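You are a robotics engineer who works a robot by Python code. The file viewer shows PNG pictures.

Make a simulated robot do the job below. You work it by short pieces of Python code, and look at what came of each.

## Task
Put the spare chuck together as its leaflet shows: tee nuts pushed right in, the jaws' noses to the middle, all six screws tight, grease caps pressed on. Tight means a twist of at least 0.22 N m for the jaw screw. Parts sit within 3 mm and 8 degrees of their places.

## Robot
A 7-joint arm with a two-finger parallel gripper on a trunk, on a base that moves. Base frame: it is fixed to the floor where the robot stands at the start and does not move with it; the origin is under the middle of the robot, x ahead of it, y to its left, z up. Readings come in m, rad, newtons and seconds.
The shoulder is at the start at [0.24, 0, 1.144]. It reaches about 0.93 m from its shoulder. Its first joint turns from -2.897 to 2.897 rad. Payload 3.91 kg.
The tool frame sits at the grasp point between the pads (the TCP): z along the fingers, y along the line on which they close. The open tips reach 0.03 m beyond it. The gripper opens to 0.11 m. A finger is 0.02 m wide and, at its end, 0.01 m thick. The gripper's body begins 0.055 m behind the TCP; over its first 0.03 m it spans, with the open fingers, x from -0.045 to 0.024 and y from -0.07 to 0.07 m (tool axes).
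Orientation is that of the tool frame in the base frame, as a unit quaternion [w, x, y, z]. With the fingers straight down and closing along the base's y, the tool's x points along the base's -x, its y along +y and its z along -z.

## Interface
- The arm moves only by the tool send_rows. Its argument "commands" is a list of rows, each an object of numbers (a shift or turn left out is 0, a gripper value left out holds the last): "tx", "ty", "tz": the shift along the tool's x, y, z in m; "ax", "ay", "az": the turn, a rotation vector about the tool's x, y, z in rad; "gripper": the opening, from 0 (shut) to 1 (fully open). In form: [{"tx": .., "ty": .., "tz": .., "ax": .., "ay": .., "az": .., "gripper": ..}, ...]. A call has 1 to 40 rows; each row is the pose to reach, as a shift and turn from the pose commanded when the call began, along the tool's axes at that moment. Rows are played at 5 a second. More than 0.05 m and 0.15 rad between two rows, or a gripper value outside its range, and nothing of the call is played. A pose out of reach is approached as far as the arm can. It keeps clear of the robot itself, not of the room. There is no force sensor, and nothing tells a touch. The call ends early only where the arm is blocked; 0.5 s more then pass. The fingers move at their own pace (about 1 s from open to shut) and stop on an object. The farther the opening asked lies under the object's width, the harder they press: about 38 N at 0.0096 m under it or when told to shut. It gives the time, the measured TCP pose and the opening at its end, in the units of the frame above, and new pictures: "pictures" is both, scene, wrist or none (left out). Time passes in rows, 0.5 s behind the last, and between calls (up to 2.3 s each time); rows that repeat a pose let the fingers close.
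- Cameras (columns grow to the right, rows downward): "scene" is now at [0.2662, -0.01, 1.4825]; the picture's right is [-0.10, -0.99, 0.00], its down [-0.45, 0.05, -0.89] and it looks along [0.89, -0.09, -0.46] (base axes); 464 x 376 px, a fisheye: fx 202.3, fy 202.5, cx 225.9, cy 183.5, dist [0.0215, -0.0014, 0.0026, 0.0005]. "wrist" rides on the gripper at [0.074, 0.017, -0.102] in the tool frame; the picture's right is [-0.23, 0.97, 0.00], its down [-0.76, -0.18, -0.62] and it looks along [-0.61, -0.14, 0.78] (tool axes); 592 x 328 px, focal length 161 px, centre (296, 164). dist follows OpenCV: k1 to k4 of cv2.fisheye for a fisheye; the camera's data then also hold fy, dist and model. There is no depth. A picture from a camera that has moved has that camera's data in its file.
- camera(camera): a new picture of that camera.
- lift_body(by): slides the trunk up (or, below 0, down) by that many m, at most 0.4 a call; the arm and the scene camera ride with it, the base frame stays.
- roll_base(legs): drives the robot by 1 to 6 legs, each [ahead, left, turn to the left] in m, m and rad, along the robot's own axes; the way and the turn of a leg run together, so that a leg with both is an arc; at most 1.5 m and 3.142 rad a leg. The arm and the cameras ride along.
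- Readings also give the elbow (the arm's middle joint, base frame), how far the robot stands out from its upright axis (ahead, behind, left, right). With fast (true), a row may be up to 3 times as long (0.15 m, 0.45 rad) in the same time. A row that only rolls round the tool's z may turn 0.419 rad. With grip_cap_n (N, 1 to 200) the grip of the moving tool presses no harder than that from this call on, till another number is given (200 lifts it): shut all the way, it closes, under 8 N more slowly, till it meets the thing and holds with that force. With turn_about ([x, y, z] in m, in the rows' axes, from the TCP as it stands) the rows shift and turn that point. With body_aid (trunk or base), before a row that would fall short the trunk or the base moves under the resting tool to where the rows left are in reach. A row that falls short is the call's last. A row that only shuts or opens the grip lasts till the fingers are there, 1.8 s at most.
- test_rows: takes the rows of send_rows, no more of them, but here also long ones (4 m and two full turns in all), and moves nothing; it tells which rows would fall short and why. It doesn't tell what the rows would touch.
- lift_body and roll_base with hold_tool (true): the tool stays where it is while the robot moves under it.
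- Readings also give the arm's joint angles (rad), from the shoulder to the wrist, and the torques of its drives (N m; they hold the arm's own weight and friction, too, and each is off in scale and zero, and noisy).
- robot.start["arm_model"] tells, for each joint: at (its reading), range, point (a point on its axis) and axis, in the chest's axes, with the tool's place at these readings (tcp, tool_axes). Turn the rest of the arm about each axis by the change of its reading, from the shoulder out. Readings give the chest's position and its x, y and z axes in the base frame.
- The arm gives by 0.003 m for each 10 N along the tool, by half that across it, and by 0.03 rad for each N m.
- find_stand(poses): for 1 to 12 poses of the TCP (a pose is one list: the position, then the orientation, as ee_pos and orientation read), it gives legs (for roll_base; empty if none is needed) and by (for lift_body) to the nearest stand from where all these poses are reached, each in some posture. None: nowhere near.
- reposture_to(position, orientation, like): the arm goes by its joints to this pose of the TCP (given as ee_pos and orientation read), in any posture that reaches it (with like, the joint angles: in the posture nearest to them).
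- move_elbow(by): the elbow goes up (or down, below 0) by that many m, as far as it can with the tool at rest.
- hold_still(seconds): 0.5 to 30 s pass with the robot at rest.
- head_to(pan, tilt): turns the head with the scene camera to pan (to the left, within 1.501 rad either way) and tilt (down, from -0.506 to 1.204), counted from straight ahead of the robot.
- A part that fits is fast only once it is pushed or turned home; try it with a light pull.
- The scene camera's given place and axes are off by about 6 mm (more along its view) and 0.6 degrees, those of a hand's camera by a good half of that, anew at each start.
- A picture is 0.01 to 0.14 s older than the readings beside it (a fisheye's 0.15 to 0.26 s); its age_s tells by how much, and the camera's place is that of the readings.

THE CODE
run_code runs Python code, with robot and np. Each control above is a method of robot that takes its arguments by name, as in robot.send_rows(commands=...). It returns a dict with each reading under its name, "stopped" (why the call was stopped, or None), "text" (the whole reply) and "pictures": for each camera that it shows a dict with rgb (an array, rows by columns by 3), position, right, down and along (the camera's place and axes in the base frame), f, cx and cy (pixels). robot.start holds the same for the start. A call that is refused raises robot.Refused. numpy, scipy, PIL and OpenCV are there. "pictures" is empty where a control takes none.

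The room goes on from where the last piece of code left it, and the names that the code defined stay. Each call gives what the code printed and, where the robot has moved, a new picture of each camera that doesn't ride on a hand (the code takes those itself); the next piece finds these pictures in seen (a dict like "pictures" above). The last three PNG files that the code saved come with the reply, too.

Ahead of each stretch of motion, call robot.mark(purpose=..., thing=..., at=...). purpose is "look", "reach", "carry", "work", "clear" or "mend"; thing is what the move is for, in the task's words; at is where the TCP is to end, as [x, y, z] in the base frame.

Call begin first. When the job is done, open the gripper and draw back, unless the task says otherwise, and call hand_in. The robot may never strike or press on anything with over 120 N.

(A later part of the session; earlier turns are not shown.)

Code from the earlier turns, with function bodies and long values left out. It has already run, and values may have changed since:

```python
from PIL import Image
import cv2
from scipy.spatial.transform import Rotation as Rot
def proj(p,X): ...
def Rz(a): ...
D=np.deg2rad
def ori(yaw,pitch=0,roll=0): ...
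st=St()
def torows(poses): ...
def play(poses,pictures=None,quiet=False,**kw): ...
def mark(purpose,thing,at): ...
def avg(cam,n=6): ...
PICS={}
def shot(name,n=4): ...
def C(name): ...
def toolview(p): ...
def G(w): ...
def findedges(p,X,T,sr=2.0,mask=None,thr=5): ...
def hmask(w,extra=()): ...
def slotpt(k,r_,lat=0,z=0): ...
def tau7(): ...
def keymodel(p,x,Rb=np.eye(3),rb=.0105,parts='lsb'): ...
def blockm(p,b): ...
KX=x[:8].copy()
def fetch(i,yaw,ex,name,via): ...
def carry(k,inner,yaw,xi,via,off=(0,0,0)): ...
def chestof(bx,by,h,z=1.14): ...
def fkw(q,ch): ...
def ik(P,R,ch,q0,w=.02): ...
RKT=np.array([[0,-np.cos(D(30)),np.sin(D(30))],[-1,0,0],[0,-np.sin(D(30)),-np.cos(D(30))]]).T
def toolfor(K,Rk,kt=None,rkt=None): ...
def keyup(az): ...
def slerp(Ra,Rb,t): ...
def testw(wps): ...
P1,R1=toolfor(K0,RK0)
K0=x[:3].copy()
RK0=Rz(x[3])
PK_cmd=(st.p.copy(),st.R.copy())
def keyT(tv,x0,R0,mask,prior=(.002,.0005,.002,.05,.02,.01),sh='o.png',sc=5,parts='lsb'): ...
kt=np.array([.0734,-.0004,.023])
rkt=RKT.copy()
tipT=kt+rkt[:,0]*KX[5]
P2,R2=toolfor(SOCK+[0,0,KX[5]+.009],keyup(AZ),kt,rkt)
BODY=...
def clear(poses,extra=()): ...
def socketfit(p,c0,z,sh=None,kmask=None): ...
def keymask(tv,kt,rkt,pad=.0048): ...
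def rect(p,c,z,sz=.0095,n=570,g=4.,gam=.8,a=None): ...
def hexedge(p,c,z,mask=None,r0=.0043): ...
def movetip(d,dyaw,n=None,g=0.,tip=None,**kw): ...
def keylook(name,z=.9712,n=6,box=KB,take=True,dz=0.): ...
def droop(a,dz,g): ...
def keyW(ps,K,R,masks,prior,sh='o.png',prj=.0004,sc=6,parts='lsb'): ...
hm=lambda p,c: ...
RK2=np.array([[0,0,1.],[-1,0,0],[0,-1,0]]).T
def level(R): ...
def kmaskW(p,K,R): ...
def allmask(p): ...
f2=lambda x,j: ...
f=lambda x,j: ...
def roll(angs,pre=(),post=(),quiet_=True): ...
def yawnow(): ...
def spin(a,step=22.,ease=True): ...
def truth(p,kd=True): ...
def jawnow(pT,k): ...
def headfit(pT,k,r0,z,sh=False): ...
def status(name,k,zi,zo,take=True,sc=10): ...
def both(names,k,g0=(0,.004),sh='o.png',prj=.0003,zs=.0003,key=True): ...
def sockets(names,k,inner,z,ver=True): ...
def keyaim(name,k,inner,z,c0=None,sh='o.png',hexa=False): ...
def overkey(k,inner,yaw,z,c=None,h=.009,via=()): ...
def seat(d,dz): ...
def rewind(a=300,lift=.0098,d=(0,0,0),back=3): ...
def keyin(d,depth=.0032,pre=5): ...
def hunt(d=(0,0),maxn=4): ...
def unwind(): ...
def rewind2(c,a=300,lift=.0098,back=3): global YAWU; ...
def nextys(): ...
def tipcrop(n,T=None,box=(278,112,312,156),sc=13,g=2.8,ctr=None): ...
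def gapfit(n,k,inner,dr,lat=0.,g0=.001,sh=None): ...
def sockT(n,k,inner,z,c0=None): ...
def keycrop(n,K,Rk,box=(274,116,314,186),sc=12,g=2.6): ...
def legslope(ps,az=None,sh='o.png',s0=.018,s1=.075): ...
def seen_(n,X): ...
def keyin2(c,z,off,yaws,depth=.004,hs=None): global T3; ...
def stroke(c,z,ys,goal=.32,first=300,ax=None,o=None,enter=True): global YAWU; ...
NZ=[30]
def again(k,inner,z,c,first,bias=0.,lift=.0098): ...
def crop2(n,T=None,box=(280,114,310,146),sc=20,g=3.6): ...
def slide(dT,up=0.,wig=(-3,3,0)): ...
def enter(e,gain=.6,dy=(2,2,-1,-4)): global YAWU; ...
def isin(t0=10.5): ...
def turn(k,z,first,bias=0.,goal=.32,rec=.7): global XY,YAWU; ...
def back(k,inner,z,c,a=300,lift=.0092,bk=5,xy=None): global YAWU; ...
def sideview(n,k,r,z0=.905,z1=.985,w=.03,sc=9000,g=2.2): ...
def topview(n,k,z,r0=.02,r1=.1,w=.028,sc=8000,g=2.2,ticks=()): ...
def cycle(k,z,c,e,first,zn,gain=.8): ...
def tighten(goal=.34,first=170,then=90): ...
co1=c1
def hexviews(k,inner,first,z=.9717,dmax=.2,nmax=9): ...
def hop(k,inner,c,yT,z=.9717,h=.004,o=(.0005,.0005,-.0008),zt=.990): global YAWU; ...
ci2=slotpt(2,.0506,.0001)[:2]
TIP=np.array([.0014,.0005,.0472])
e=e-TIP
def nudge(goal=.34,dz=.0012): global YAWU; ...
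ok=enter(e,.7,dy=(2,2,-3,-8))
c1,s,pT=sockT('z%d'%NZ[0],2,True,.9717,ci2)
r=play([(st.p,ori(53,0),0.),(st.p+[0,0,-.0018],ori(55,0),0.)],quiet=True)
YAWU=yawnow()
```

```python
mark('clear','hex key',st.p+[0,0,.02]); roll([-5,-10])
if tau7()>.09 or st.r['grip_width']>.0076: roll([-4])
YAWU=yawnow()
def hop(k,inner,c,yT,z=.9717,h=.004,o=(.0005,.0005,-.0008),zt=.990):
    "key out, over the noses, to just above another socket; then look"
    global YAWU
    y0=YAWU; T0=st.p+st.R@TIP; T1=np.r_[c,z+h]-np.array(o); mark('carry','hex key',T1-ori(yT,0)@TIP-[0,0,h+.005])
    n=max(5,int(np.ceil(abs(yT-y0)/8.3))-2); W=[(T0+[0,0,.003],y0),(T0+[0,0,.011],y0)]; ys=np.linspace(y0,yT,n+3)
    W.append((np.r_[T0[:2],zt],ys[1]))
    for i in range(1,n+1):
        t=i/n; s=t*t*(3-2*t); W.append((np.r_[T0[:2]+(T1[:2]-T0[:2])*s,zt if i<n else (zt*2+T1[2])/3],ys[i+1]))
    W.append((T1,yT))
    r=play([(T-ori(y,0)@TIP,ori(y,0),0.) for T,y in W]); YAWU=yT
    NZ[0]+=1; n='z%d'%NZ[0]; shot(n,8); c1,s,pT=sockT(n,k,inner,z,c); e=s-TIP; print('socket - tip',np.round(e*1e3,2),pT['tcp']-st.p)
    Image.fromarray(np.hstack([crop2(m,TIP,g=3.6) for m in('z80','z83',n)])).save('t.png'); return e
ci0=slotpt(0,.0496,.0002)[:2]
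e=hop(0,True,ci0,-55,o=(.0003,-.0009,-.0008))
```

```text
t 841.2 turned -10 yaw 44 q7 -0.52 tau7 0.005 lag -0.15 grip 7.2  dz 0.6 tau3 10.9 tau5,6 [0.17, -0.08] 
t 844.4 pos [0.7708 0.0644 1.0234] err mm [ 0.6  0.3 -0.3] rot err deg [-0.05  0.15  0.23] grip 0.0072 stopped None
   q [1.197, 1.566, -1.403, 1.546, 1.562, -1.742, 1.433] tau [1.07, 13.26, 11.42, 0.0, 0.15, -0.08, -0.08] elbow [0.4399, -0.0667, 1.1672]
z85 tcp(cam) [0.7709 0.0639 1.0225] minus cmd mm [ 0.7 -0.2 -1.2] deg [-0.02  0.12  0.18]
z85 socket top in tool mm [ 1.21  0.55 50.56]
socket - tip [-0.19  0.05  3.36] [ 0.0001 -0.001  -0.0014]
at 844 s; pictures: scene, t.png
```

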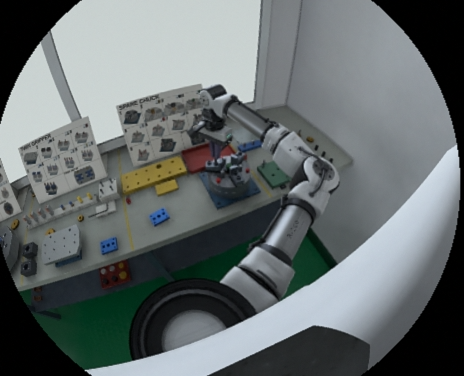

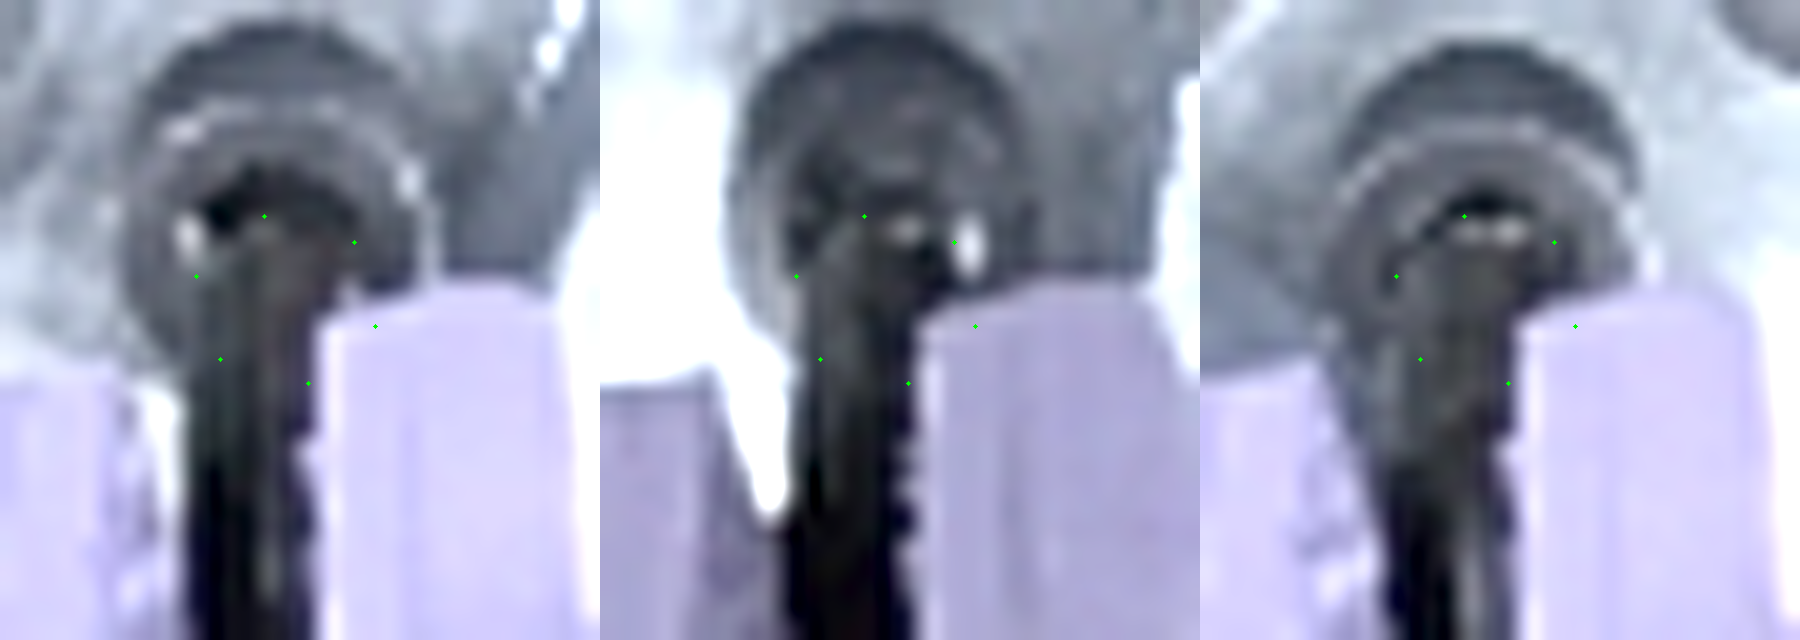

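```python
ok=enter(e,.5,dy=(2,2,-2,-5)); c1,s,pT=sockT('z%d'%NZ[0],0,True,.9717,ci0); print(ok,YAWU,tau7())
Image.fromarray(np.hstack([crop2('z%d'%n,TIP,g=3.8) for n in(NZ[0]-1,NZ[0])])).save('t.png')
def nudge(goal=.34,dz=.0015):
    global YAWU
    y0=yawnow(); r=seat((0,0),dz); print(r['joint torques'],np.round((r['ee_pos']-st.p)*1e3,1))
    roll([4,8])
    for i in range(6):
        t=tau7()
        if t>=goal or st.r['grip_width']>.0079: break
        a=float(np.clip((goal+.015-t)/.016,4,10)); roll([a*.5,a])
    YAWU+=yawnow()-y0
if s[2]<.045 and tau7()<.12: nudge()
```

```text
z86 tcp(cam) [0.772  0.0639 1.0153] minus cmd mm [ 1.7 -0.1 -1.7] deg [-0.    0.22 -0.12]
in: z err -1.8 (cam -2.0) tau3 11.4 -> 12.8 [0.02, 0.12]
z86 socket top in tool mm [ 1.01  0.76 43.36]
True -60 0.055
[0.4, 12.75, 11.47, 0.07, -0.08, 0.37, -0.05] [ 1.1 -0.4  0.1]
t 847.4 turned 8 yaw -68 q7 1.66 tau7 0.245 lag 0.27 grip 7.2  dz 0.1 tau3 11.8 tau5,6 [-0.04, 0.32] 
t 848.1 turned 7 yaw -75 q7 1.78 tau7 0.365 lag 0.15 grip 7.9  dz 0.2 tau3 11.3 tau5,6 [-0.05, 0.16]
at 848 s; pictures: scene, t.png
```

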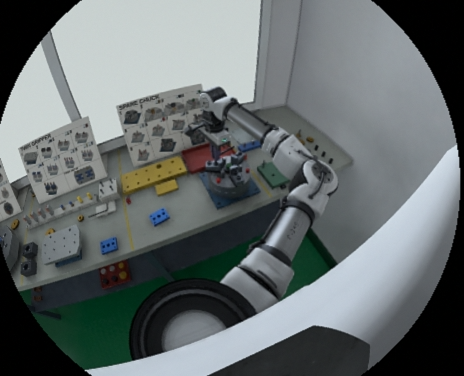

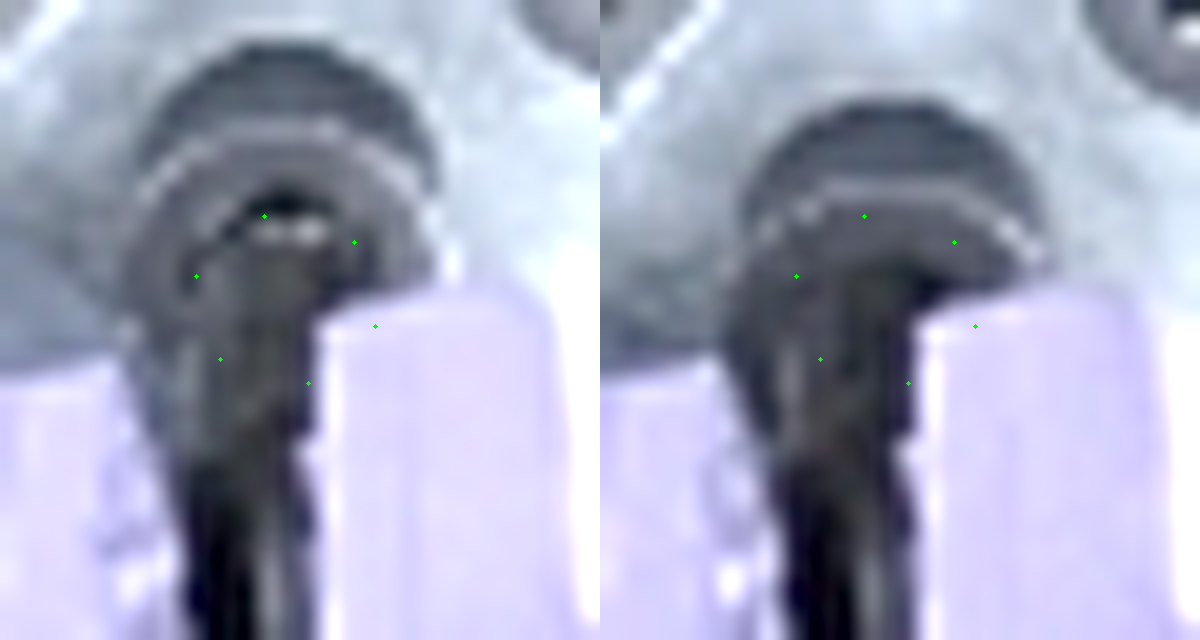

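```python
o1=hexviews(1,True,83,dmax=.22)
print('RKT',np.round(RKT,3),'rkt',np.round(rkt,3),'kt',kt,'tipT',tipT)
print('K0',K0,'RK0',np.round(RK0,3)); print('PK_cmd',PK_cmd)
print('R1',np.round(R1,3),'R2',np.round(R2,3))
for n in('y0','y1','y2','y3','y4','y5','y8','y9','y10','y11'):
    p=PICS[n]; print(n,np.round(p['cmd'][0],4),np.round(p['cmd'][1][:,2],3),np.round(p['q'],2),round(p['gw']*1e3,1))
print(BODY.shape, BODY.min(0),BODY.max(0))
```

```text
z84 1 inner r,lat [49.61  0.13] hex 28.9 conf 0.22
z83 1 inner r,lat [49.59  0.15] hex 28.1 conf 0.20
z86 1 inner r,lat [49.65 -0.34] hex 22.4 conf 0.12
z85 1 inner r,lat [49.94  0.14] hex 24.0 conf 0.14
mean 26.559502335214642
RKT [[ 0.    -1.     0.   ]
 [-0.866  0.    -0.5  ]
 [ 0.5    0.    -0.866]] rkt [[ 0.    -1.     0.   ]
 [-0.866  0.    -0.5  ]
 [ 0.5    0.    -0.866]] kt [ 0.0734 -0.0004  0.023 ] tipT [ 0.0734 -0.0275  0.0386]
K0 [0.7942 0.2578 0.868 ] RK0 [[ 0.991 -0.131  0.   ]
 [ 0.131  0.991  0.   ]
 [ 0.     0.     1.   ]]
PK_cmd (array([0.7722, 0.329 , 0.8884]), array([[ 0.1269, -0.8595,  0.4951],
       [-0.9919, -0.1112,  0.0612],
       [ 0.0025, -0.4989, -0.8667]]))
R1 [[ 0.131 -0.859  0.496]
 [-0.991 -0.113  0.065]
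 [ 0.    -0.5   -0.866]] R2 [[-0.174  0.492  0.853]
 [ 0.985  0.087  0.15 ]
 [ 0.     0.866 -0.5  ]]
y0 [0.759  0.328  0.9148] [ 0.496  0.065 -0.866] [ 0.95  1.65 -1.77  2.05  1.04 -1.15 -0.31] 16.1
y1 [0.7722 0.329  0.8884] [ 0.495  0.061 -0.867] [ 0.92  1.6  -1.82  1.99  0.99 -1.13 -0.32] 13.4
y2 [0.7722 0.329  0.8884] [ 0.495  0.061 -0.867] [ 0.92  1.6  -1.81  1.99  0.99 -1.13 -0.32] 6.8
y3 [0.7692 0.329  0.9384] [ 0.495  0.061 -0.867] [ 0.93  1.68 -1.73  2.02  1.1  -1.17 -0.34] 6.8
y4 [ 0.6932 -0.0638  1.0233] [ 0.853  0.15  -0.5  ] [ 1.96  1.09 -1.32  2.06  1.32 -0.95  1.47] 6.8
y5 [ 0.7094 -0.0631  1.0173] [ 0.785  0.366 -0.5  ] [ 1.87  1.1  -1.26  1.86  1.65 -1.03  1.06] 6.8
y8 [ 0.7095 -0.0655  1.0063] [ 0.778  0.382 -0.5  ] [ 1.87  1.09 -1.28  1.84  1.67 -1.02  1.06] 6.8
y9 [ 0.7095 -0.0655  1.0063] [ 0.778  0.382 -0.5  ] [ 1.87  1.1  -1.28  1.84  1.67 -1.02  1.06] 12.8
y10 [ 0.7095 -0.0655  1.0063] [ 0.778  0.382 -0.5  ] [ 1.87  1.1  -1.28  1.84  1.67 -1.02  1.06] 21.0
y11 [0.6987 0.0072 1.0421] [-0.027  0.058 -0.998] [ 1.44  1.67 -1.44  1.68  1.75 -1.7   1.53] 21.0
(24, 3) [-0.045 -0.07  -0.13 ] [0.1  0.07 0.03]
at 848 s; pictures: none, as the robot has not moved
```

```python
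def standing(c,az,z=.9717,droop=3.6):
    "the key standing in a socket: corner and axes"
    Rk=keyup(az); Rk=Rot.from_rotvec(np.cross([0,0,1.],Rk[:,1])*D(droop)).as_matrix()@Rk
    return np.r_[c,z-.003]-Rk[:,0]*(KX[5]-.003),Rk
for az in(-84,-92):
    K,Rk=standing(co1,az); Pg,Rg=toolfor(K,Rk,kt,rkt); print(az,K,'droop',np.rad2deg(np.arcsin(Rk[2,1])).round(1),Pg,Rg[:,2])
    Pv=np.r_[co1,1.045]; pre=Pg-Rg[:,2]*.035
    wps=[(Pv,ori(az,0),.2),(pre+[0,0,.02],Rg,.2),(Pg,Rg,.2),(Pg+[0,0,.03],Rg,0.),(np.array([.69,.12,1.10]),slerp(Rg,R1,.45),0.),(np.array([.735,.27,1.03]),slerp(Rg,R1,.85),0.),(PK_cmd[0]+[0,0,.03],R1,0.),(PK_cmd[0],R1,0.)]
    testw(wps); clear([(Pg,Rg,0),(pre,Rg,0)])
o1=hexviews(1,False,80,dmax=.22)
```

```text
-84 [0.6774 0.008  0.9969] droop -3.6 [ 0.6655 -0.0677  1.0042] [ 0.858   0.1217 -0.499 ]
would fall short: row 5, 6, 7 (row 5: joint 6, 7 at its end (1 is at the shoulder); short by 0.017 m and 0.122 rad; another posture of the arm reaches the last pose; with body_aid the robot looks for a place from which the rows are in reach)
least clearance (np.float64(0.0266), 0, array([0.01 , 0.016, 0.03 ]), array([ 0.6982, -0.0541,  1.0036]))
-92 [0.6771 0.008  0.9969] droop -3.6 [ 0.6548 -0.0653  1.0042] [ 0.8666  0.0012 -0.499 ]
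would fall short: row 5, 6, 7 (row 5: joint 6, 7 at its end (1 is at the shoulder); short by 0.031 m and 0.209 rad; another posture of the arm reaches the last pose; with body_aid the robot looks for a place from which the rows are in reach)
least clearance (np.float64(0.0383), 0, array([-0.045, -0.07 , -0.055]), array([ 0.5708, -0.1052,  0.9683]))
z81 1 outer r,lat [74.25 -0.69] hex 3.7 conf 0.07
z80 1 outer r,lat [74.63 -0.3 ] hex 6.6 conf 0.08
z84 1 outer r,lat [74.51 -0.39] hex 8.4 conf 0.13
z83 1 outer r,lat [74.47 -0.32] hex 7.0 conf 0.25
z86 1 outer r,lat [74.06 -0.94] hex 4.3 conf 0.11
z85 1 outer r,lat [74.42 -0.5 ] hex 1.1 conf 0.06
mean 5.909261007561068
at 848 s; pictures: scene
```

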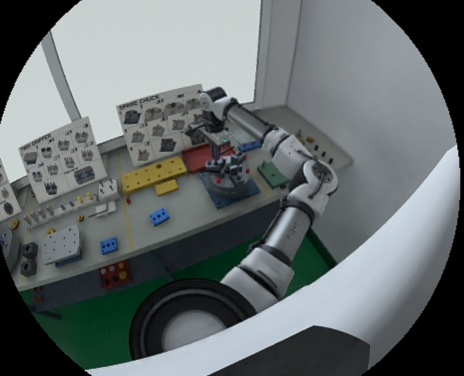

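```python
mark('clear','hex key',st.p+[0,0,.02]); roll([-5,-10])
if tau7()>.09 or st.r['grip_width']>.0076: roll([-4])
YAWU=yawnow(); TIP=np.array([.0011,.0006,.0472]); co1=slotpt(1,.0744,-.0003)[:2]
e=hop(1,False,co1,-83,o=(.0008,-.0012,-.0009))
```

```text
t 848.8 turned -10 yaw -65 q7 1.62 tau7 0.025 lag -0.95 grip 7.4  dz 0.2 tau3 11.8 tau5,6 [-0.34, 0.6] 
t 851.0 pos [0.6781 0.0095 1.0248] err mm [ 2.  -0.1  1. ] rot err deg [-0.1   0.24 -0.03] grip 0.0074 stopped None
   q [1.501, 1.599, -1.424, 1.817, 1.634, -1.71, 1.897] tau [0.18, 11.78, 11.15, -0.26, 0.05, 0.13, -0.03] elbow [0.3403, -0.116, 1.179]
z87 tcp(cam) [0.6771 0.0097 1.0228] minus cmd mm [ 1.   0.1 -1. ] deg [-0.09  0.15  0.14]
z87 socket top in tool mm [ 1.    0.53 51.07]
socket - tip [-0.1  -0.07  3.87] [ 0.001 -0.001 -0.001]
at 851 s; pictures: scene, t.png
```

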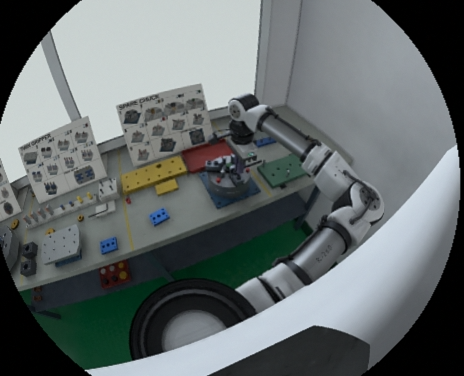

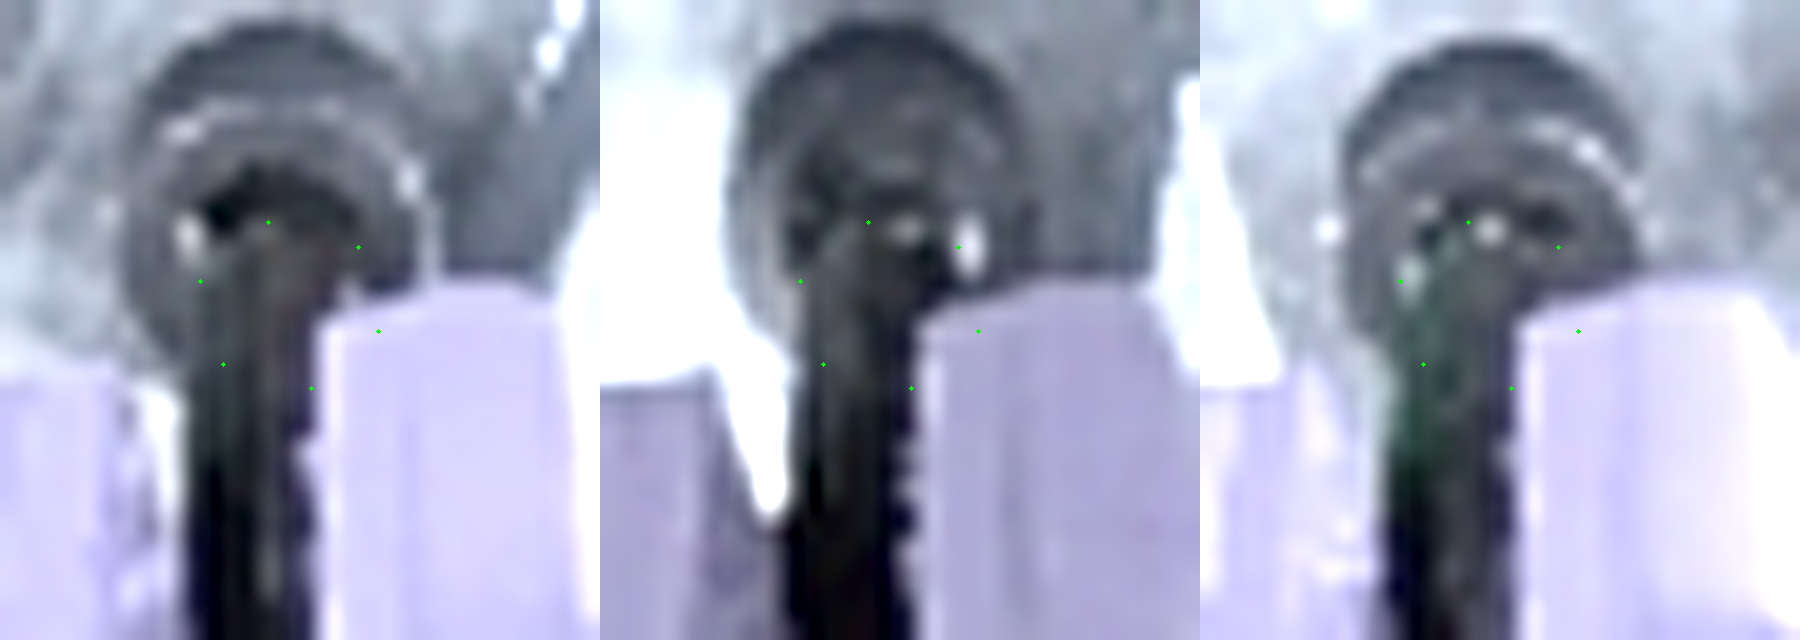

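```python
ok=enter(e,.5,dy=(1,1,-2,-4)); c1,s,pT=sockT('z%d'%NZ[0],1,False,.9717,co1); print(ok,YAWU,tau7())
Image.fromarray(np.hstack([crop2('z%d'%n,TIP,g=3.8) for n in(NZ[0]-1,NZ[0])])).save('t.png')
if s[2]<.045 and tau7()<.14: nudge(.33,.002)
```

```text
z88 tcp(cam) [0.6769 0.0083 1.0166] minus cmd mm [ 0.9 -1.2 -0. ] deg [-0.03  0.21  0.01]
in: z err -0.3 (cam -1.1) tau3 11.2 -> 11.2 [0.19, 0.09]
z88 socket top in tool mm [ 0.98  0.92 43.84]
True -87 -0.0049999999999999975
[0.53, 11.19, 10.94, -0.34, 0.06, 0.14, -0.06] [ 1.5 -1.3  0.4]
t 853.6 turned 8 yaw -95 q7 2.09 tau7 0.355 lag 1.03 grip 7.4  dz 0.2 tau3 11.0 tau5,6 [0.15, 0.04]
at 854 s; pictures: scene, t.png
```

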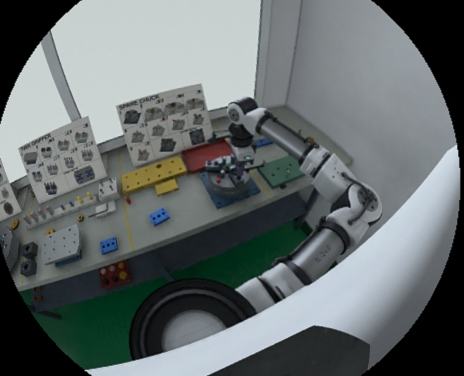

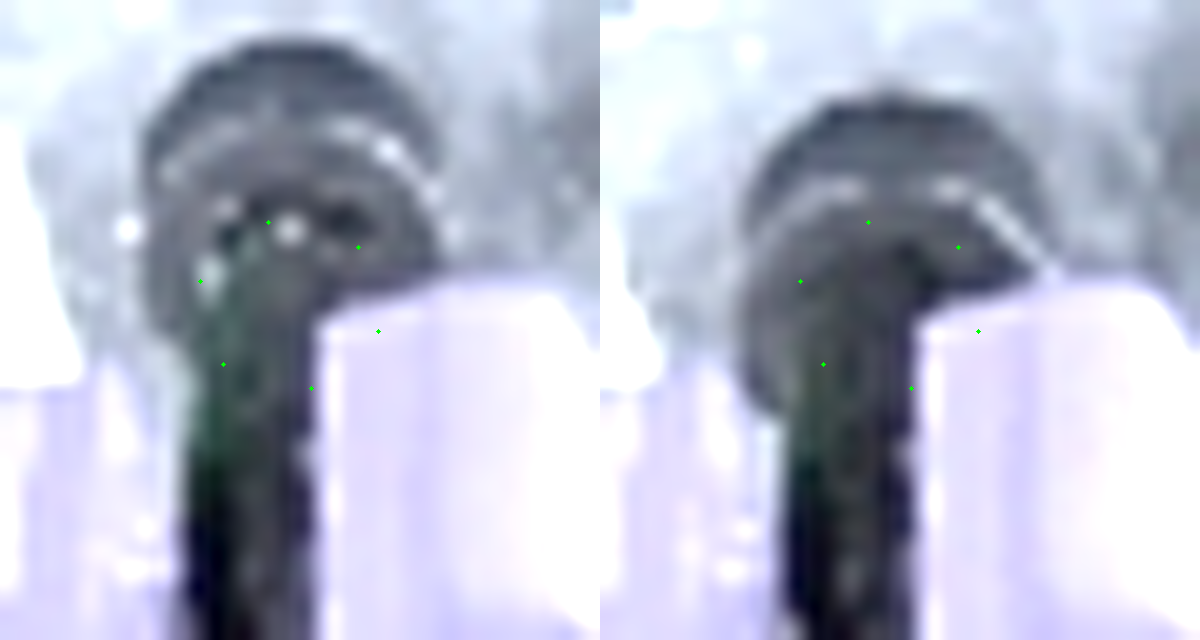

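```python
print('k0 outer (about 32 when tightened)'); _=hexviews(0,False,29,dmax=.2,nmax=12)
print('k2 outer (about 311%60 ->', (-151.3+5+6.3+90)%60,')'); _=hexviews(2,False,66,dmax=.21,nmax=8)
print('k1 inner early'); _=sockets(['y18','y19','z1','z10','z36','z49','z50'],1,True,.9717)
```

```text
k0 outer (about 32 when tightened)
z86 0 outer r,lat [73.97  0.29] hex 28.9 conf 0.12
z85 0 outer r,lat [73.8   0.32] hex 27.4 conf 0.14
z82 0 outer r,lat [74.36  0.17] hex 24.2 conf 0.08
z48 0 outer r,lat [73.93 -0.17] hex 32.8 conf 0.30
z81 0 outer r,lat [74.43 -0.53] hex 26.8 conf 0.17
z76 0 outer r,lat [74.28  0.32] hex 36.0 conf 0.10
z80 0 outer r,lat [74.34 -0.14] hex 23.9 conf 0.16
z30 0 outer r,lat [74.24 -0.39] hex 26.4 conf 0.03
z72 0 outer r,lat [74.27 -0.03] hex 39.1 conf 0.06
z74 0 outer r,lat [74.32 -0.17] hex 34.2 conf 0.16
z70 0 outer r,lat [74.31  0.01] hex 29.1 conf 0.17
z75 0 outer r,lat [74.4   0.21] hex 32.4 conf 0.15
mean 30.165934188610716
k2 outer (about 311%60 -> 10.0 )
z83 2 outer r,lat [75.68 -0.23] hex 6.5 conf 0.23
z77 2 outer r,lat [74.88 -0.35] hex 11.3 conf 0.08
z78 2 outer r,lat [74.96 -0.47] hex 14.5 conf 0.02
z79 2 outer r,lat [74.87 -0.44] hex 25.4 conf 0.05
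mean 9.804575056719779
k1 inner early
y18 1 inner r,lat [49.83  0.41] hex 37.5 conf 0.17
y19 1 inner r,lat [49.07  0.72] hex 48.1 conf 0.01
z1 1 inner r,lat [49.58  0.18] hex 53.7 conf 0.03
z10 1 inner r,lat [49.46  0.17] hex 44.4 conf 0.08
z36 1 inner r,lat [49.24  0.21] hex 43.5 conf 0.17
z49 1 inner r,lat [49.46  0.14] hex 42.1 conf 0.07
z50 1 inner r,lat [49.8  -0.16] hex 38.8 conf 0.04
at 854 s; pictures: none, as the robot has not moved
```

```python
mark('carry','hex key',st.p+[0,0,-.0014])
r=play([(st.p,ori(-89,0),0.),(st.p+[0,0,-.0014],ori(-84,0),0.)],quiet=True); YAWU=-84
print(r['joint torques'],r['grip_width'],np.round((r['ee_pos']-st.p)*1e3,1))
shot('z89',8); NZ[0]=89; c1,s,pT=sockT('z89',1,False,.9717,co1); print(pT['tcp'],pT['tcp']-st.p)
print(BODY)
```

```text
[-0.09, 10.69, 9.74, -0.5, 0.03, -0.07, -0.1] 0.0074 [ 1.4 -0.7  4.1]
z89 tcp(cam) [0.6762 0.0084 1.0162] minus cmd mm [ 0.2 -1.2  3. ] deg [-0.03 -0.05 -0.14]
z89 socket top in tool mm [ 0.93  0.98 44.39]
[0.6765 0.0079 1.0161] [ 0.0005 -0.0017  0.0029]
[[-0.045 -0.07  -0.055]
 [-0.045 -0.07  -0.085]
 [-0.045  0.    -0.055]
 [-0.045  0.    -0.085]
 [-0.045  0.07  -0.055]
 [-0.045  0.07  -0.085]
 [ 0.024 -0.07  -0.055]
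 [ 0.024 -0.07  -0.085]
 [ 0.024  0.    -0.055]
 [ 0.024  0.    -0.085]
 [ 0.024  0.07  -0.055]
 [ 0.024  0.07  -0.085]
 [ 0.055 -0.01  -0.09 ]
 [ 0.055 -0.01  -0.13 ]
 [ 0.055  0.045 -0.09 ]
 [ 0.055  0.045 -0.13 ]
 [ 0.1   -0.01  -0.09 ]
 [ 0.1   -0.01  -0.13 ]
 [ 0.1    0.045 -0.09 ]
 [ 0.1    0.045 -0.13 ]
 [-0.01  -0.016  0.03 ]
 [-0.01   0.016  0.03 ]
 [ 0.01  -0.016  0.03 ]
 [ 0.01   0.016  0.03 ]]
at 854 s; pictures: scene
```

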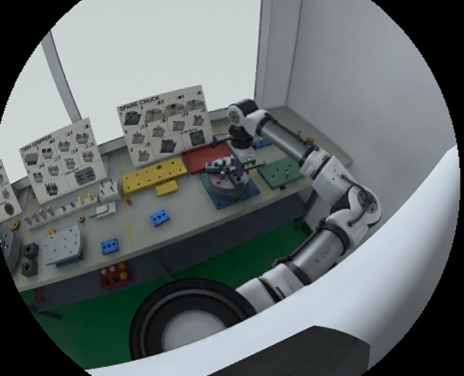

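```python
ps=avg('scene',12); legslope(ps,-84,'k.png',s0=.025,s1=.086)
uv=proj(ps,np.array([st.p]))[0]; b=(int(uv[0])-20,int(uv[1])-15,int(uv[0])+45,int(uv[1])+30)
im=cv2.resize(ps['rgb'][b[1]:b[3],b[0]:b[2]].astype(float),None,fx=18,fy=18,interpolation=cv2.INTER_CUBIC); im=(np.clip(im*1.8/255,0,1)**.8*255).astype(np.uint8)
K=np.array(st.r['ee_pos'])+st.R@[.001,0,.016]
for s_ in np.linspace(0,.09,10):
    u,v=proj(ps,(K+s_*(Rz(D(-84))@[1.,0,0]))[None])[0]; cv2.circle(im,(int((u-b[0]+.5)*18),int((v-b[1]+.5)*18)),3,(0,255,0),-1)
Image.fromarray(im).save('o.png')
Image.fromarray(np.hstack([keycrop(n,np.array([.001,.0005,.016]),RK2) for n in('z79','z82','z89')])).save('t.png')
```

```text
[-1.5 -2.5  0.   0.5  1.   0.5  0.   0.5  0.   0.   0.5 -0.5 -1.5 -1.5
 -1.  -1. ]
slope deg -0.4  at corner -0.0 mm
at 854 s; pictures: k.png, o.png, t.png
```

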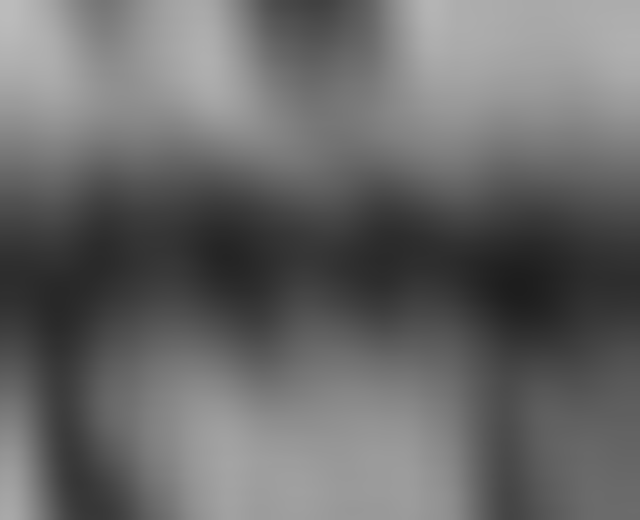

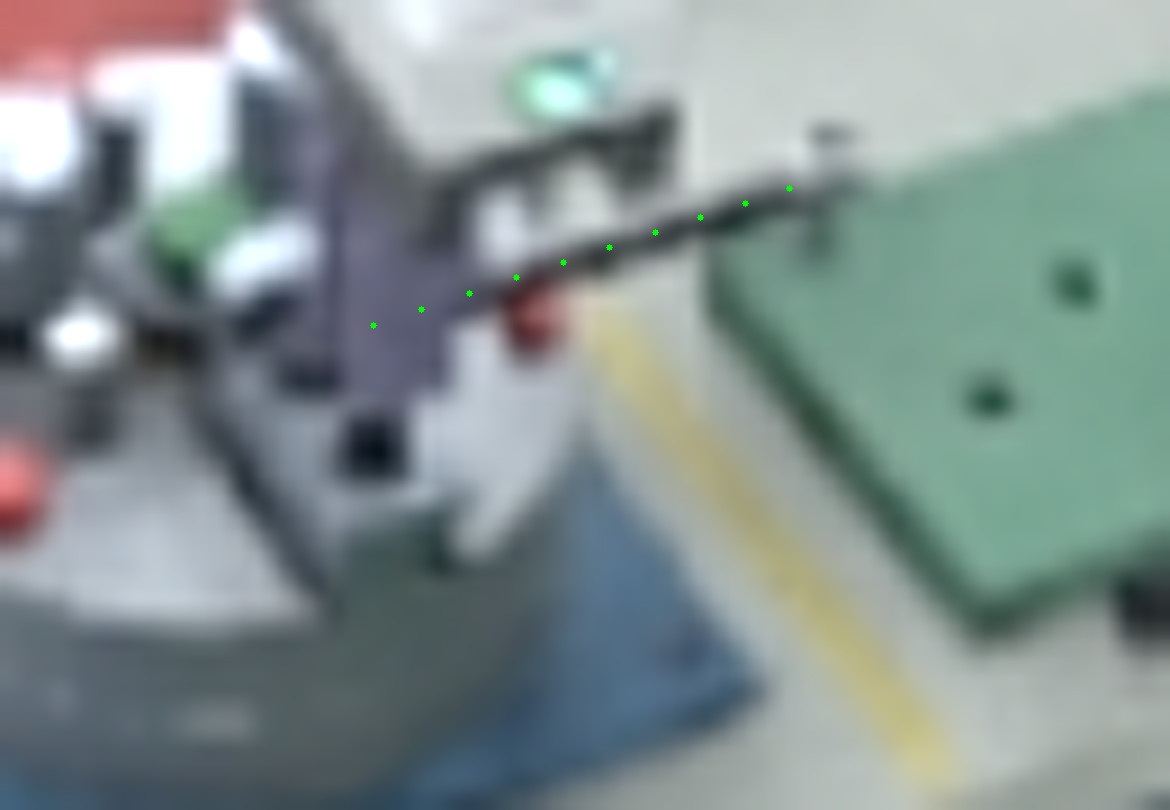

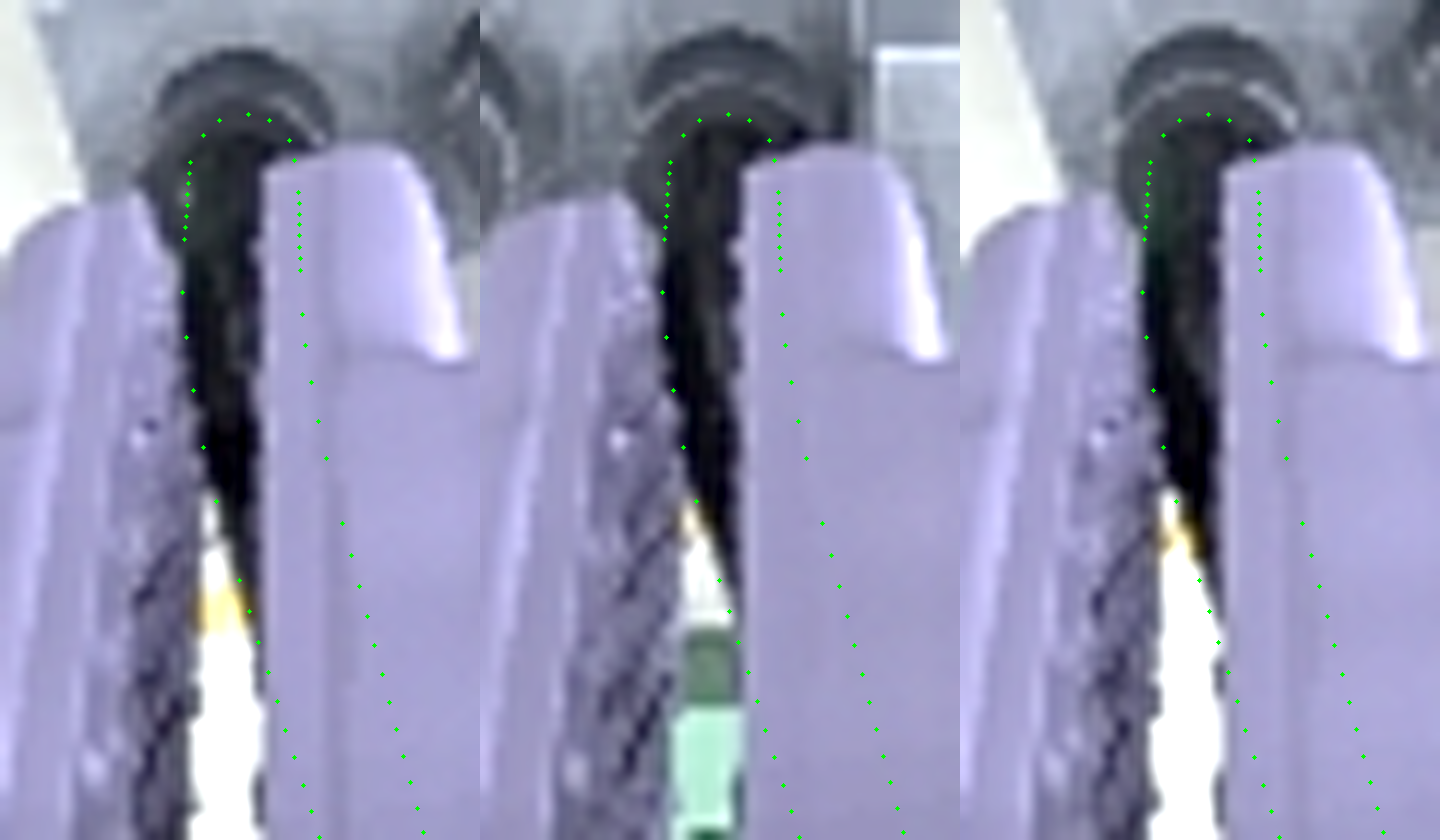

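```python
mark('carry','hex key',st.p); roll([2,3.5]); YAWU=yawnow(); print(st.r['joint torques'])
shot('z90',8); NZ[0]=90; c1,s,pT=sockT('z90',1,False,.9717,co1); print(pT['tcp'],pT['tcp']-st.p)
```

```text
t 855.7 turned 4 yaw -88 q7 1.98 tau7 -0.025 lag 0.25 grip 7.4  dz 0.7 tau3 11.1 tau5,6 [0.21, -0.03] 
[0.18, 11.38, 11.05, -0.34, 0.21, -0.03, -0.08]
z90 tcp(cam) [0.6762 0.0092 1.0146] minus cmd mm [ 0.2 -0.4  1.3] deg [-0.22 -0.06  0.23]
z90 socket top in tool mm [ 1.09  0.87 40.93]
[0.6762 0.0083 1.0126] [ 0.0002 -0.0012 -0.0006]
at 856 s; pictures: scene
```

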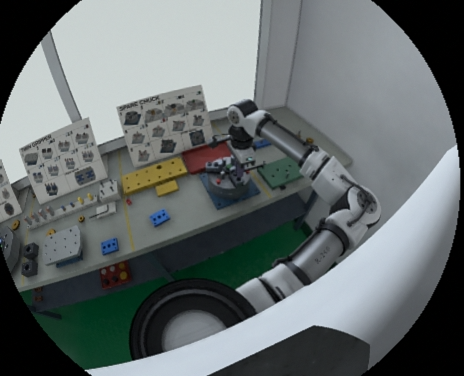

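```python
def rkphi(ph): s_,c_=np.sin(D(ph)),np.cos(D(ph)); return np.array([[0,-1,0],[-s_,0,-c_],[c_,0,-s_]])
az=-87.5; K,Rk=standing(c1,az); o=np.array([.0004,-.0008,-.0007]); g=G(.024)
Pg,Rg=toolfor(K,Rk,kt,rkt); mark('reach','hex key',Pg-o)
out=[]
for s_,ph,zz in((.006,0,.0175),(.018,0,.019),(.03,6,.02),(.04,14,.021),(.048,22,.022),(.055,30,.0225),(.061,38,.023),(.066,46,.023),(.070,53,.023),(.0725,58,.023),(.0734,60,.023)):
    P,R=toolfor(K,Rk,np.array([s_,-.0004*ph/60,zz]),rkphi(ph)); out.append((P-o,R,g))
clear(out); r=robot.test_rows(commands=torows(out)); print(r['text'])
r=play([(st.p+[0,0,.0003],st.R,g)],quiet=True); print(r['grip_width'])
r=play(out)
p=shot('z91',8); NZ[0]=91; tv=toolview(C('z91'))
x,Rk_=keyT(tv,kt.copy(),rkt,hmask(.0245),prior=(.002,.003,.003,.03,.03,.05),sh='t.png',sc=5); print(x*1e3)
```

```text
least clearance (np.float64(0.0072), 0, array([-0.01 , -0.016,  0.03 ]), array([ 0.6615, -0.0076,  0.9842]))
every row is in reach
0.0245
t 859.9 pos [ 0.661  -0.0666  1.0055] err mm [ 0.7 -0.1  0.6] rot err deg [-0.12 -0.11  0.07] grip 0.0245 stopped None
   q [2.058, 0.799, -1.29, 2.154, 1.119, -1.114, 1.497] tau [0.78, 8.15, 8.0, 3.65, 0.11, 1.59, -0.03] elbow [0.1772, -0.0279, 0.9275]
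z91 tcp(cam) [ 0.6604 -0.0676  1.0054] minus cmd mm [ 0.1 -1.1  0.6] deg [-0.17 -0.11 -0.02]
fit [73.85, -2.2, 25.36, 8.73, -20.96, -27.53] 
  sd [0.15, 0.15, 0.59, 7.34, 8.62, 2.74] n [53] rms 0.97
tip in tool [ 72.78 -29.43  40.76] turn deg [ 0.5  -1.2  -1.58]
[73.8504 -2.2017 25.3603]
at 860 s; pictures: scene, t.png
```

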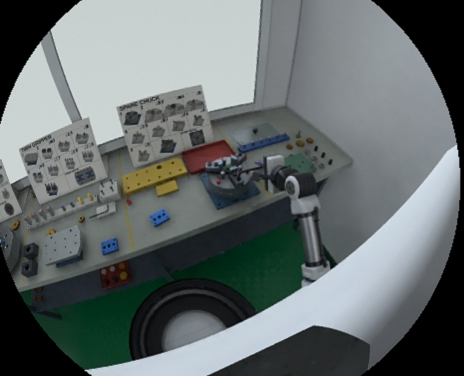

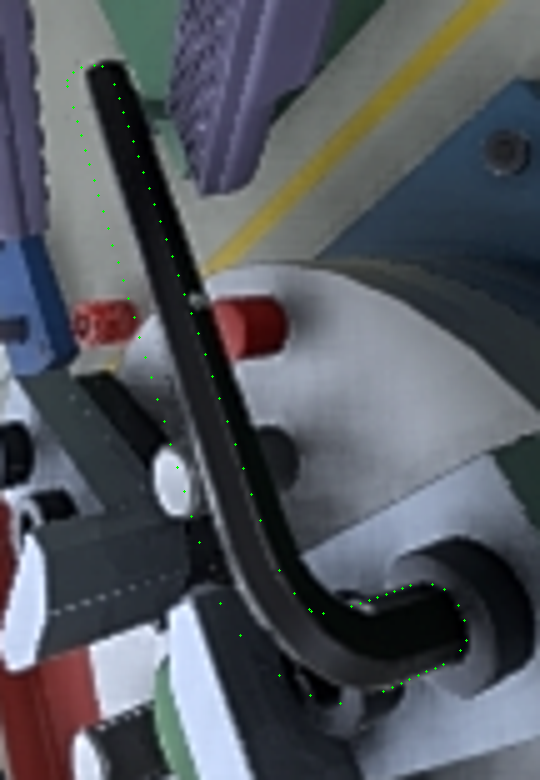

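```python
p=C('z91'); tv=toolview(p); m=hmask(.0245)
def score(x):
    X,T=keymodel(tv,np.r_[kt+[0,x[0],x[1]],0,KX[4:]],Rot.from_rotvec([0,D(x[3]),D(x[2])]).as_matrix()@rkt)
    e,n_,ok=findedges(tv,X,T,1.5,m); d=np.abs(((proj(tv,X)-e)*n_).sum(1)); return (np.exp(-d**2/.8)*ok).sum()
best=max([(a,b,c,0) for a in np.arange(-.006,.002,.001) for b in(0,.002) for c in np.arange(-4,6,1.)],key=score); print(best,score(best))
x,Rk_=keyT(tv,kt+[0,best[0],best[1]],Rot.from_rotvec([0,0,D(best[2])]).as_matrix()@rkt,m,prior=(.002,.003,.003,.03,.05,.05),sh='t.png',sc=5)
print('corner in tool',x*1e3,'leg at the pads',(x+Rk_[:,1]*.0734)*1e3)
Kw=p['tcp']+p['R']@x; Rw=p['R']@Rk_; print(Kw,K,'az %.1f droop %.1f'%(np.rad2deg(np.arctan2(Rw[1,1],Rw[0,1])),-np.rad2deg(np.arcsin(Rw[2,1]))),'short',Rw[:,0])
ps=avg('scene',10)
uv=proj(ps,Kw[None])[0]; b=(int(uv[0])-15,int(uv[1])-20,int(uv[0])+50,int(uv[1])+25)
im=cv2.resize(ps['rgb'][b[1]:b[3],b[0]:b[2]].astype(float),None,fx=16,fy=16,interpolation=cv2.INTER_CUBIC); im=(np.clip(im*1.8/255,0,1)**.8*255).astype(np.uint8)
for s_ in np.linspace(0,.09,10):
    u,v=proj(ps,(Kw+s_*Rw[:,1])[None])[0]; cv2.circle(im,(int((u-b[0]+.5)*16),int((v-b[1]+.5)*16)),3,(0,255,0),-1)
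Image.fromarray(im).save('o.png')
```

```text
(np.float64(-0.005), 0.002, np.float64(-1.0), 0) 55.66666181039971
fit [72.75, -4.43, 22.74, 27.14, 20.27, 9.95] 
  sd [0.12, 0.15, 0.5, 6.66, 7.33, 2.36] n [74] rms 1.08
tip in tool [ 72.86 -31.95  37.65] turn deg [1.56 1.16 0.57]
corner in tool [72.7482 -4.4338 22.7405] leg at the pads [-0.6343 -3.9035 24.2531]
[0.6747 0.0066 0.9946] [0.6772 0.0075 0.9969] az -86.3 droop 3.7 short [-0.0279  0.0621 -0.9977]
at 860 s; pictures: t.png, o.png
```

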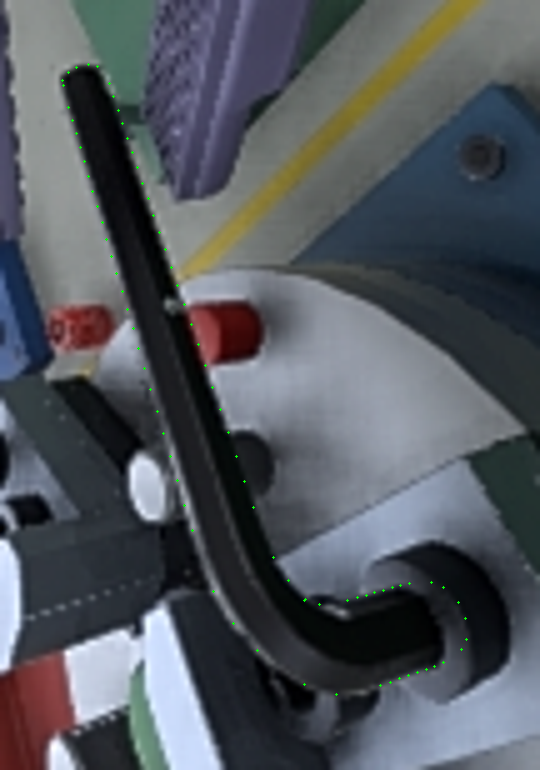

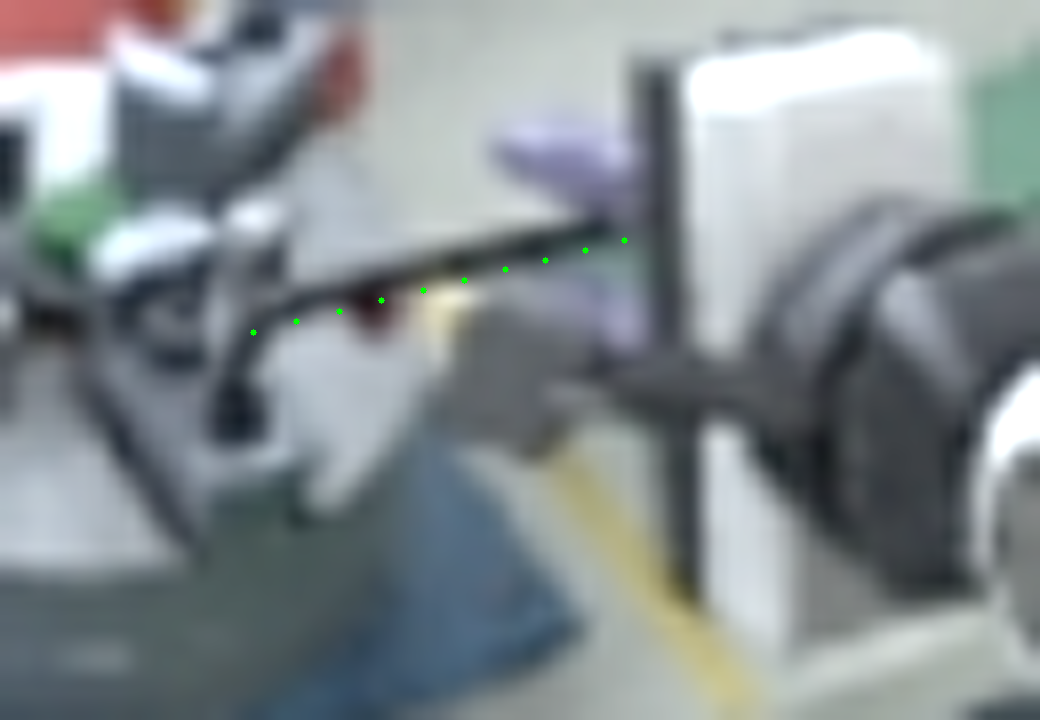

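```python
P=st.p+st.R@[-.0006,-.0036,.0009]; R=st.R@Rot.from_rotvec(D(np.array([.8,.6,.4]))).as_matrix(); mark('reach','hex key',P)
r=play([(P,R,G(.016)),(P,R,G(.013))],quiet=True); print(r['grip_width'])
shot('z92',6); NZ[0]=92; tv=toolview(C('z92'))
x,Rk_=keyT(tv,kt+[0,0,0],rkt,hmask(.0135),prior=(.002,.003,.002,.03,.03,.05),sh='t.png',sc=5)
print('corner in tool',x*1e3,'leg at the pads',(x+Rk_[:,1]*.0734)*1e3)
```

```text
0.0134
z92 tcp(cam) [ 0.6593 -0.0687  1.0005] minus cmd mm [ 0.  -1.8 -0.7] deg [ 0.11 -0.17  0.2 ]
fit [73.14, -0.18, 22.95, 12.56, 16.36, -4.45] 
  sd [0.13, 0.15, 0.53, 7.46, 7.39, 3.25] n [62] rms 1.14
tip in tool [ 73.27 -27.48  38.26] turn deg [ 0.72  0.94 -0.25]
corner in tool [73.1415 -0.1794 22.9503] leg at the pads [-0.2479  0.1396 24.1534]
at 861 s; pictures: scene, t.png
```

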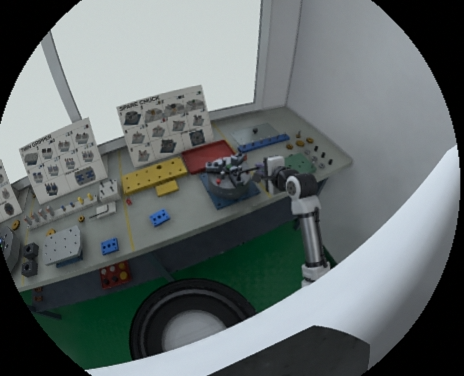

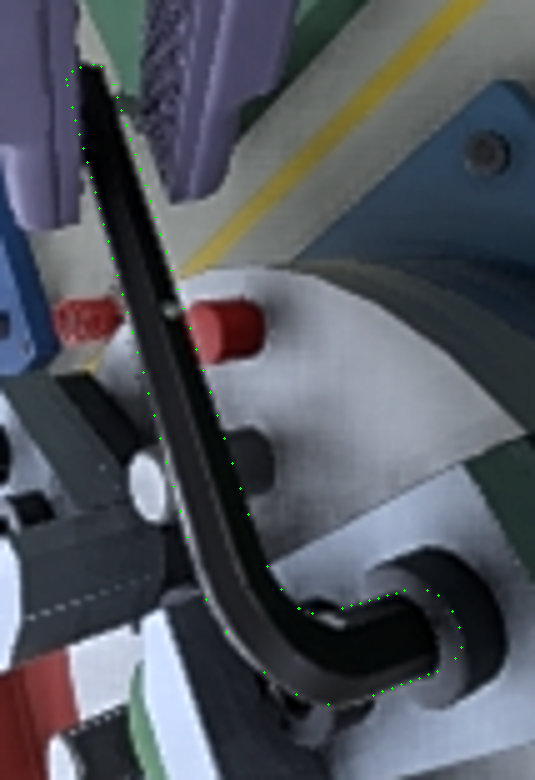

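```python
r=play([(st.p,st.R,0.)],quiet=True); print(r['grip_width'],r['joint torques'])
shot('z93',6); NZ[0]=93; tv=toolview(C('z93'))
kt2,rkt2=keyT(tv,x,Rk_,hmask(.008),prior=(.002,.002,.002,.03,.03,.05),sh=None); print('corner in tool',kt2*1e3,'leg at the pads',(kt2+rkt2[:,1]*.0734)*1e3)
print([k for k in r.keys()]); print(r['text'])
```

```text
0.0069 [0.77, 7.62, 6.57, 3.33, 0.4, 0.83, 0.09]
z93 tcp(cam) [ 0.6598 -0.0689  1.0015] minus cmd mm [ 0.5 -2.   0.3] deg [-0.31 -0.34  0.4 ]
fit [73.25, -2.14, 28.4, 13.81, 24.96, -0.1] 
  sd [0.14, 0.16, 0.64, 7.39, 8.71, 2.94] n [59] rms 0.9
tip in tool [ 73.76 -29.65  43.32] turn deg [ 0.79  1.43 -0.01]
corner in tool [73.2513 -2.1402 28.3966] leg at the pads [-0.0852 -1.843  31.4355]
['stopped', 'text', 'time', 'ee_pos', 'orientation', 'grip_width', 'joint angles', 'joint torques', 'elbow', "joints allow a turn about the tool's z of", 'trunk travel left (down, up)', 'robot x, y, heading', 'stands out', 'chest position', 'chest axes', 'head pan, tilt', 'pictures']
time: 861.1
ee_pos: [0.6605, -0.0676, 1.0011]
orientation: [0.32, 0.609, 0.617, 0.381]
grip_width: 0.0069
joint angles: [2.058, 0.801, -1.29, 2.142, 1.14, -1.119, 1.482]
joint torques: [0.77, 7.62, 6.57, 3.33, 0.4, 0.83, 0.09]
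elbow: [0.1772, -0.0279, 0.9275]
joints allow a turn about the tool's z of: [1.745, 0.0]
trunk travel left (down, up): [-0.685, -0.003]
robot x, y, heading: [0.0008, 0.2023, 0.126]
stands out: [0.655, 0.34, 0.34, 0.396]
chest position: [0.1374, 0.2183, 1.1708]
chest axes: [[0.9918, 0.1275, 0.0001], [-0.1275, 0.9918, 0.0], [-0.0001, 0.0, 1.0]]
head pan, tilt: [-0.45, 0.848]
at 861 s; pictures: scene
```

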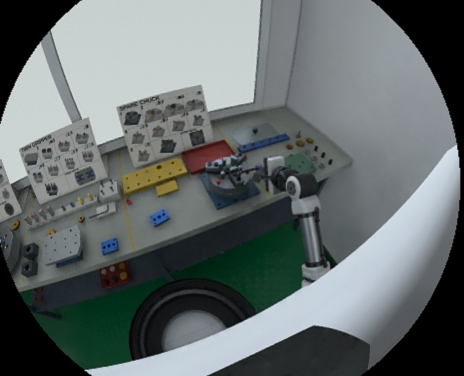

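```python
def kview(n,K_,R_,box=(262,130,385,290),sc=5,g=2.2):
    im=PICS[n]['rgb'][box[1]:box[3],box[0]:box[2]].astype(float); im=cv2.resize(im,None,fx=sc,fy=sc,interpolation=cv2.INTER_CUBIC)
    im=(np.clip(im*g/255,0,1)**.8*255).astype(np.uint8); tv=toolview(C(n))
    for u,v in proj(tv,keymodel(tv,np.r_[K_,0,KX[4:]],R_)[0]): cv2.circle(im,(int((u-box[0]+.5)*sc),int((v-box[1]+.5)*sc)),1,(0,255,0),-1)
    return im
print(proj(tv,np.array([kt,tipT,kt+rkt[:,1]*.09])))
Image.fromarray(np.hstack([kview(n,kt,rkt,box=(205,15,320,165)) for n in('y3','y8','z93')])).save('t.png')
```

```text
[[262.5568  36.8964]
 [228.5682  48.0976]
 [297.1638 158.2876]]
at 861 s; pictures: t.png
```

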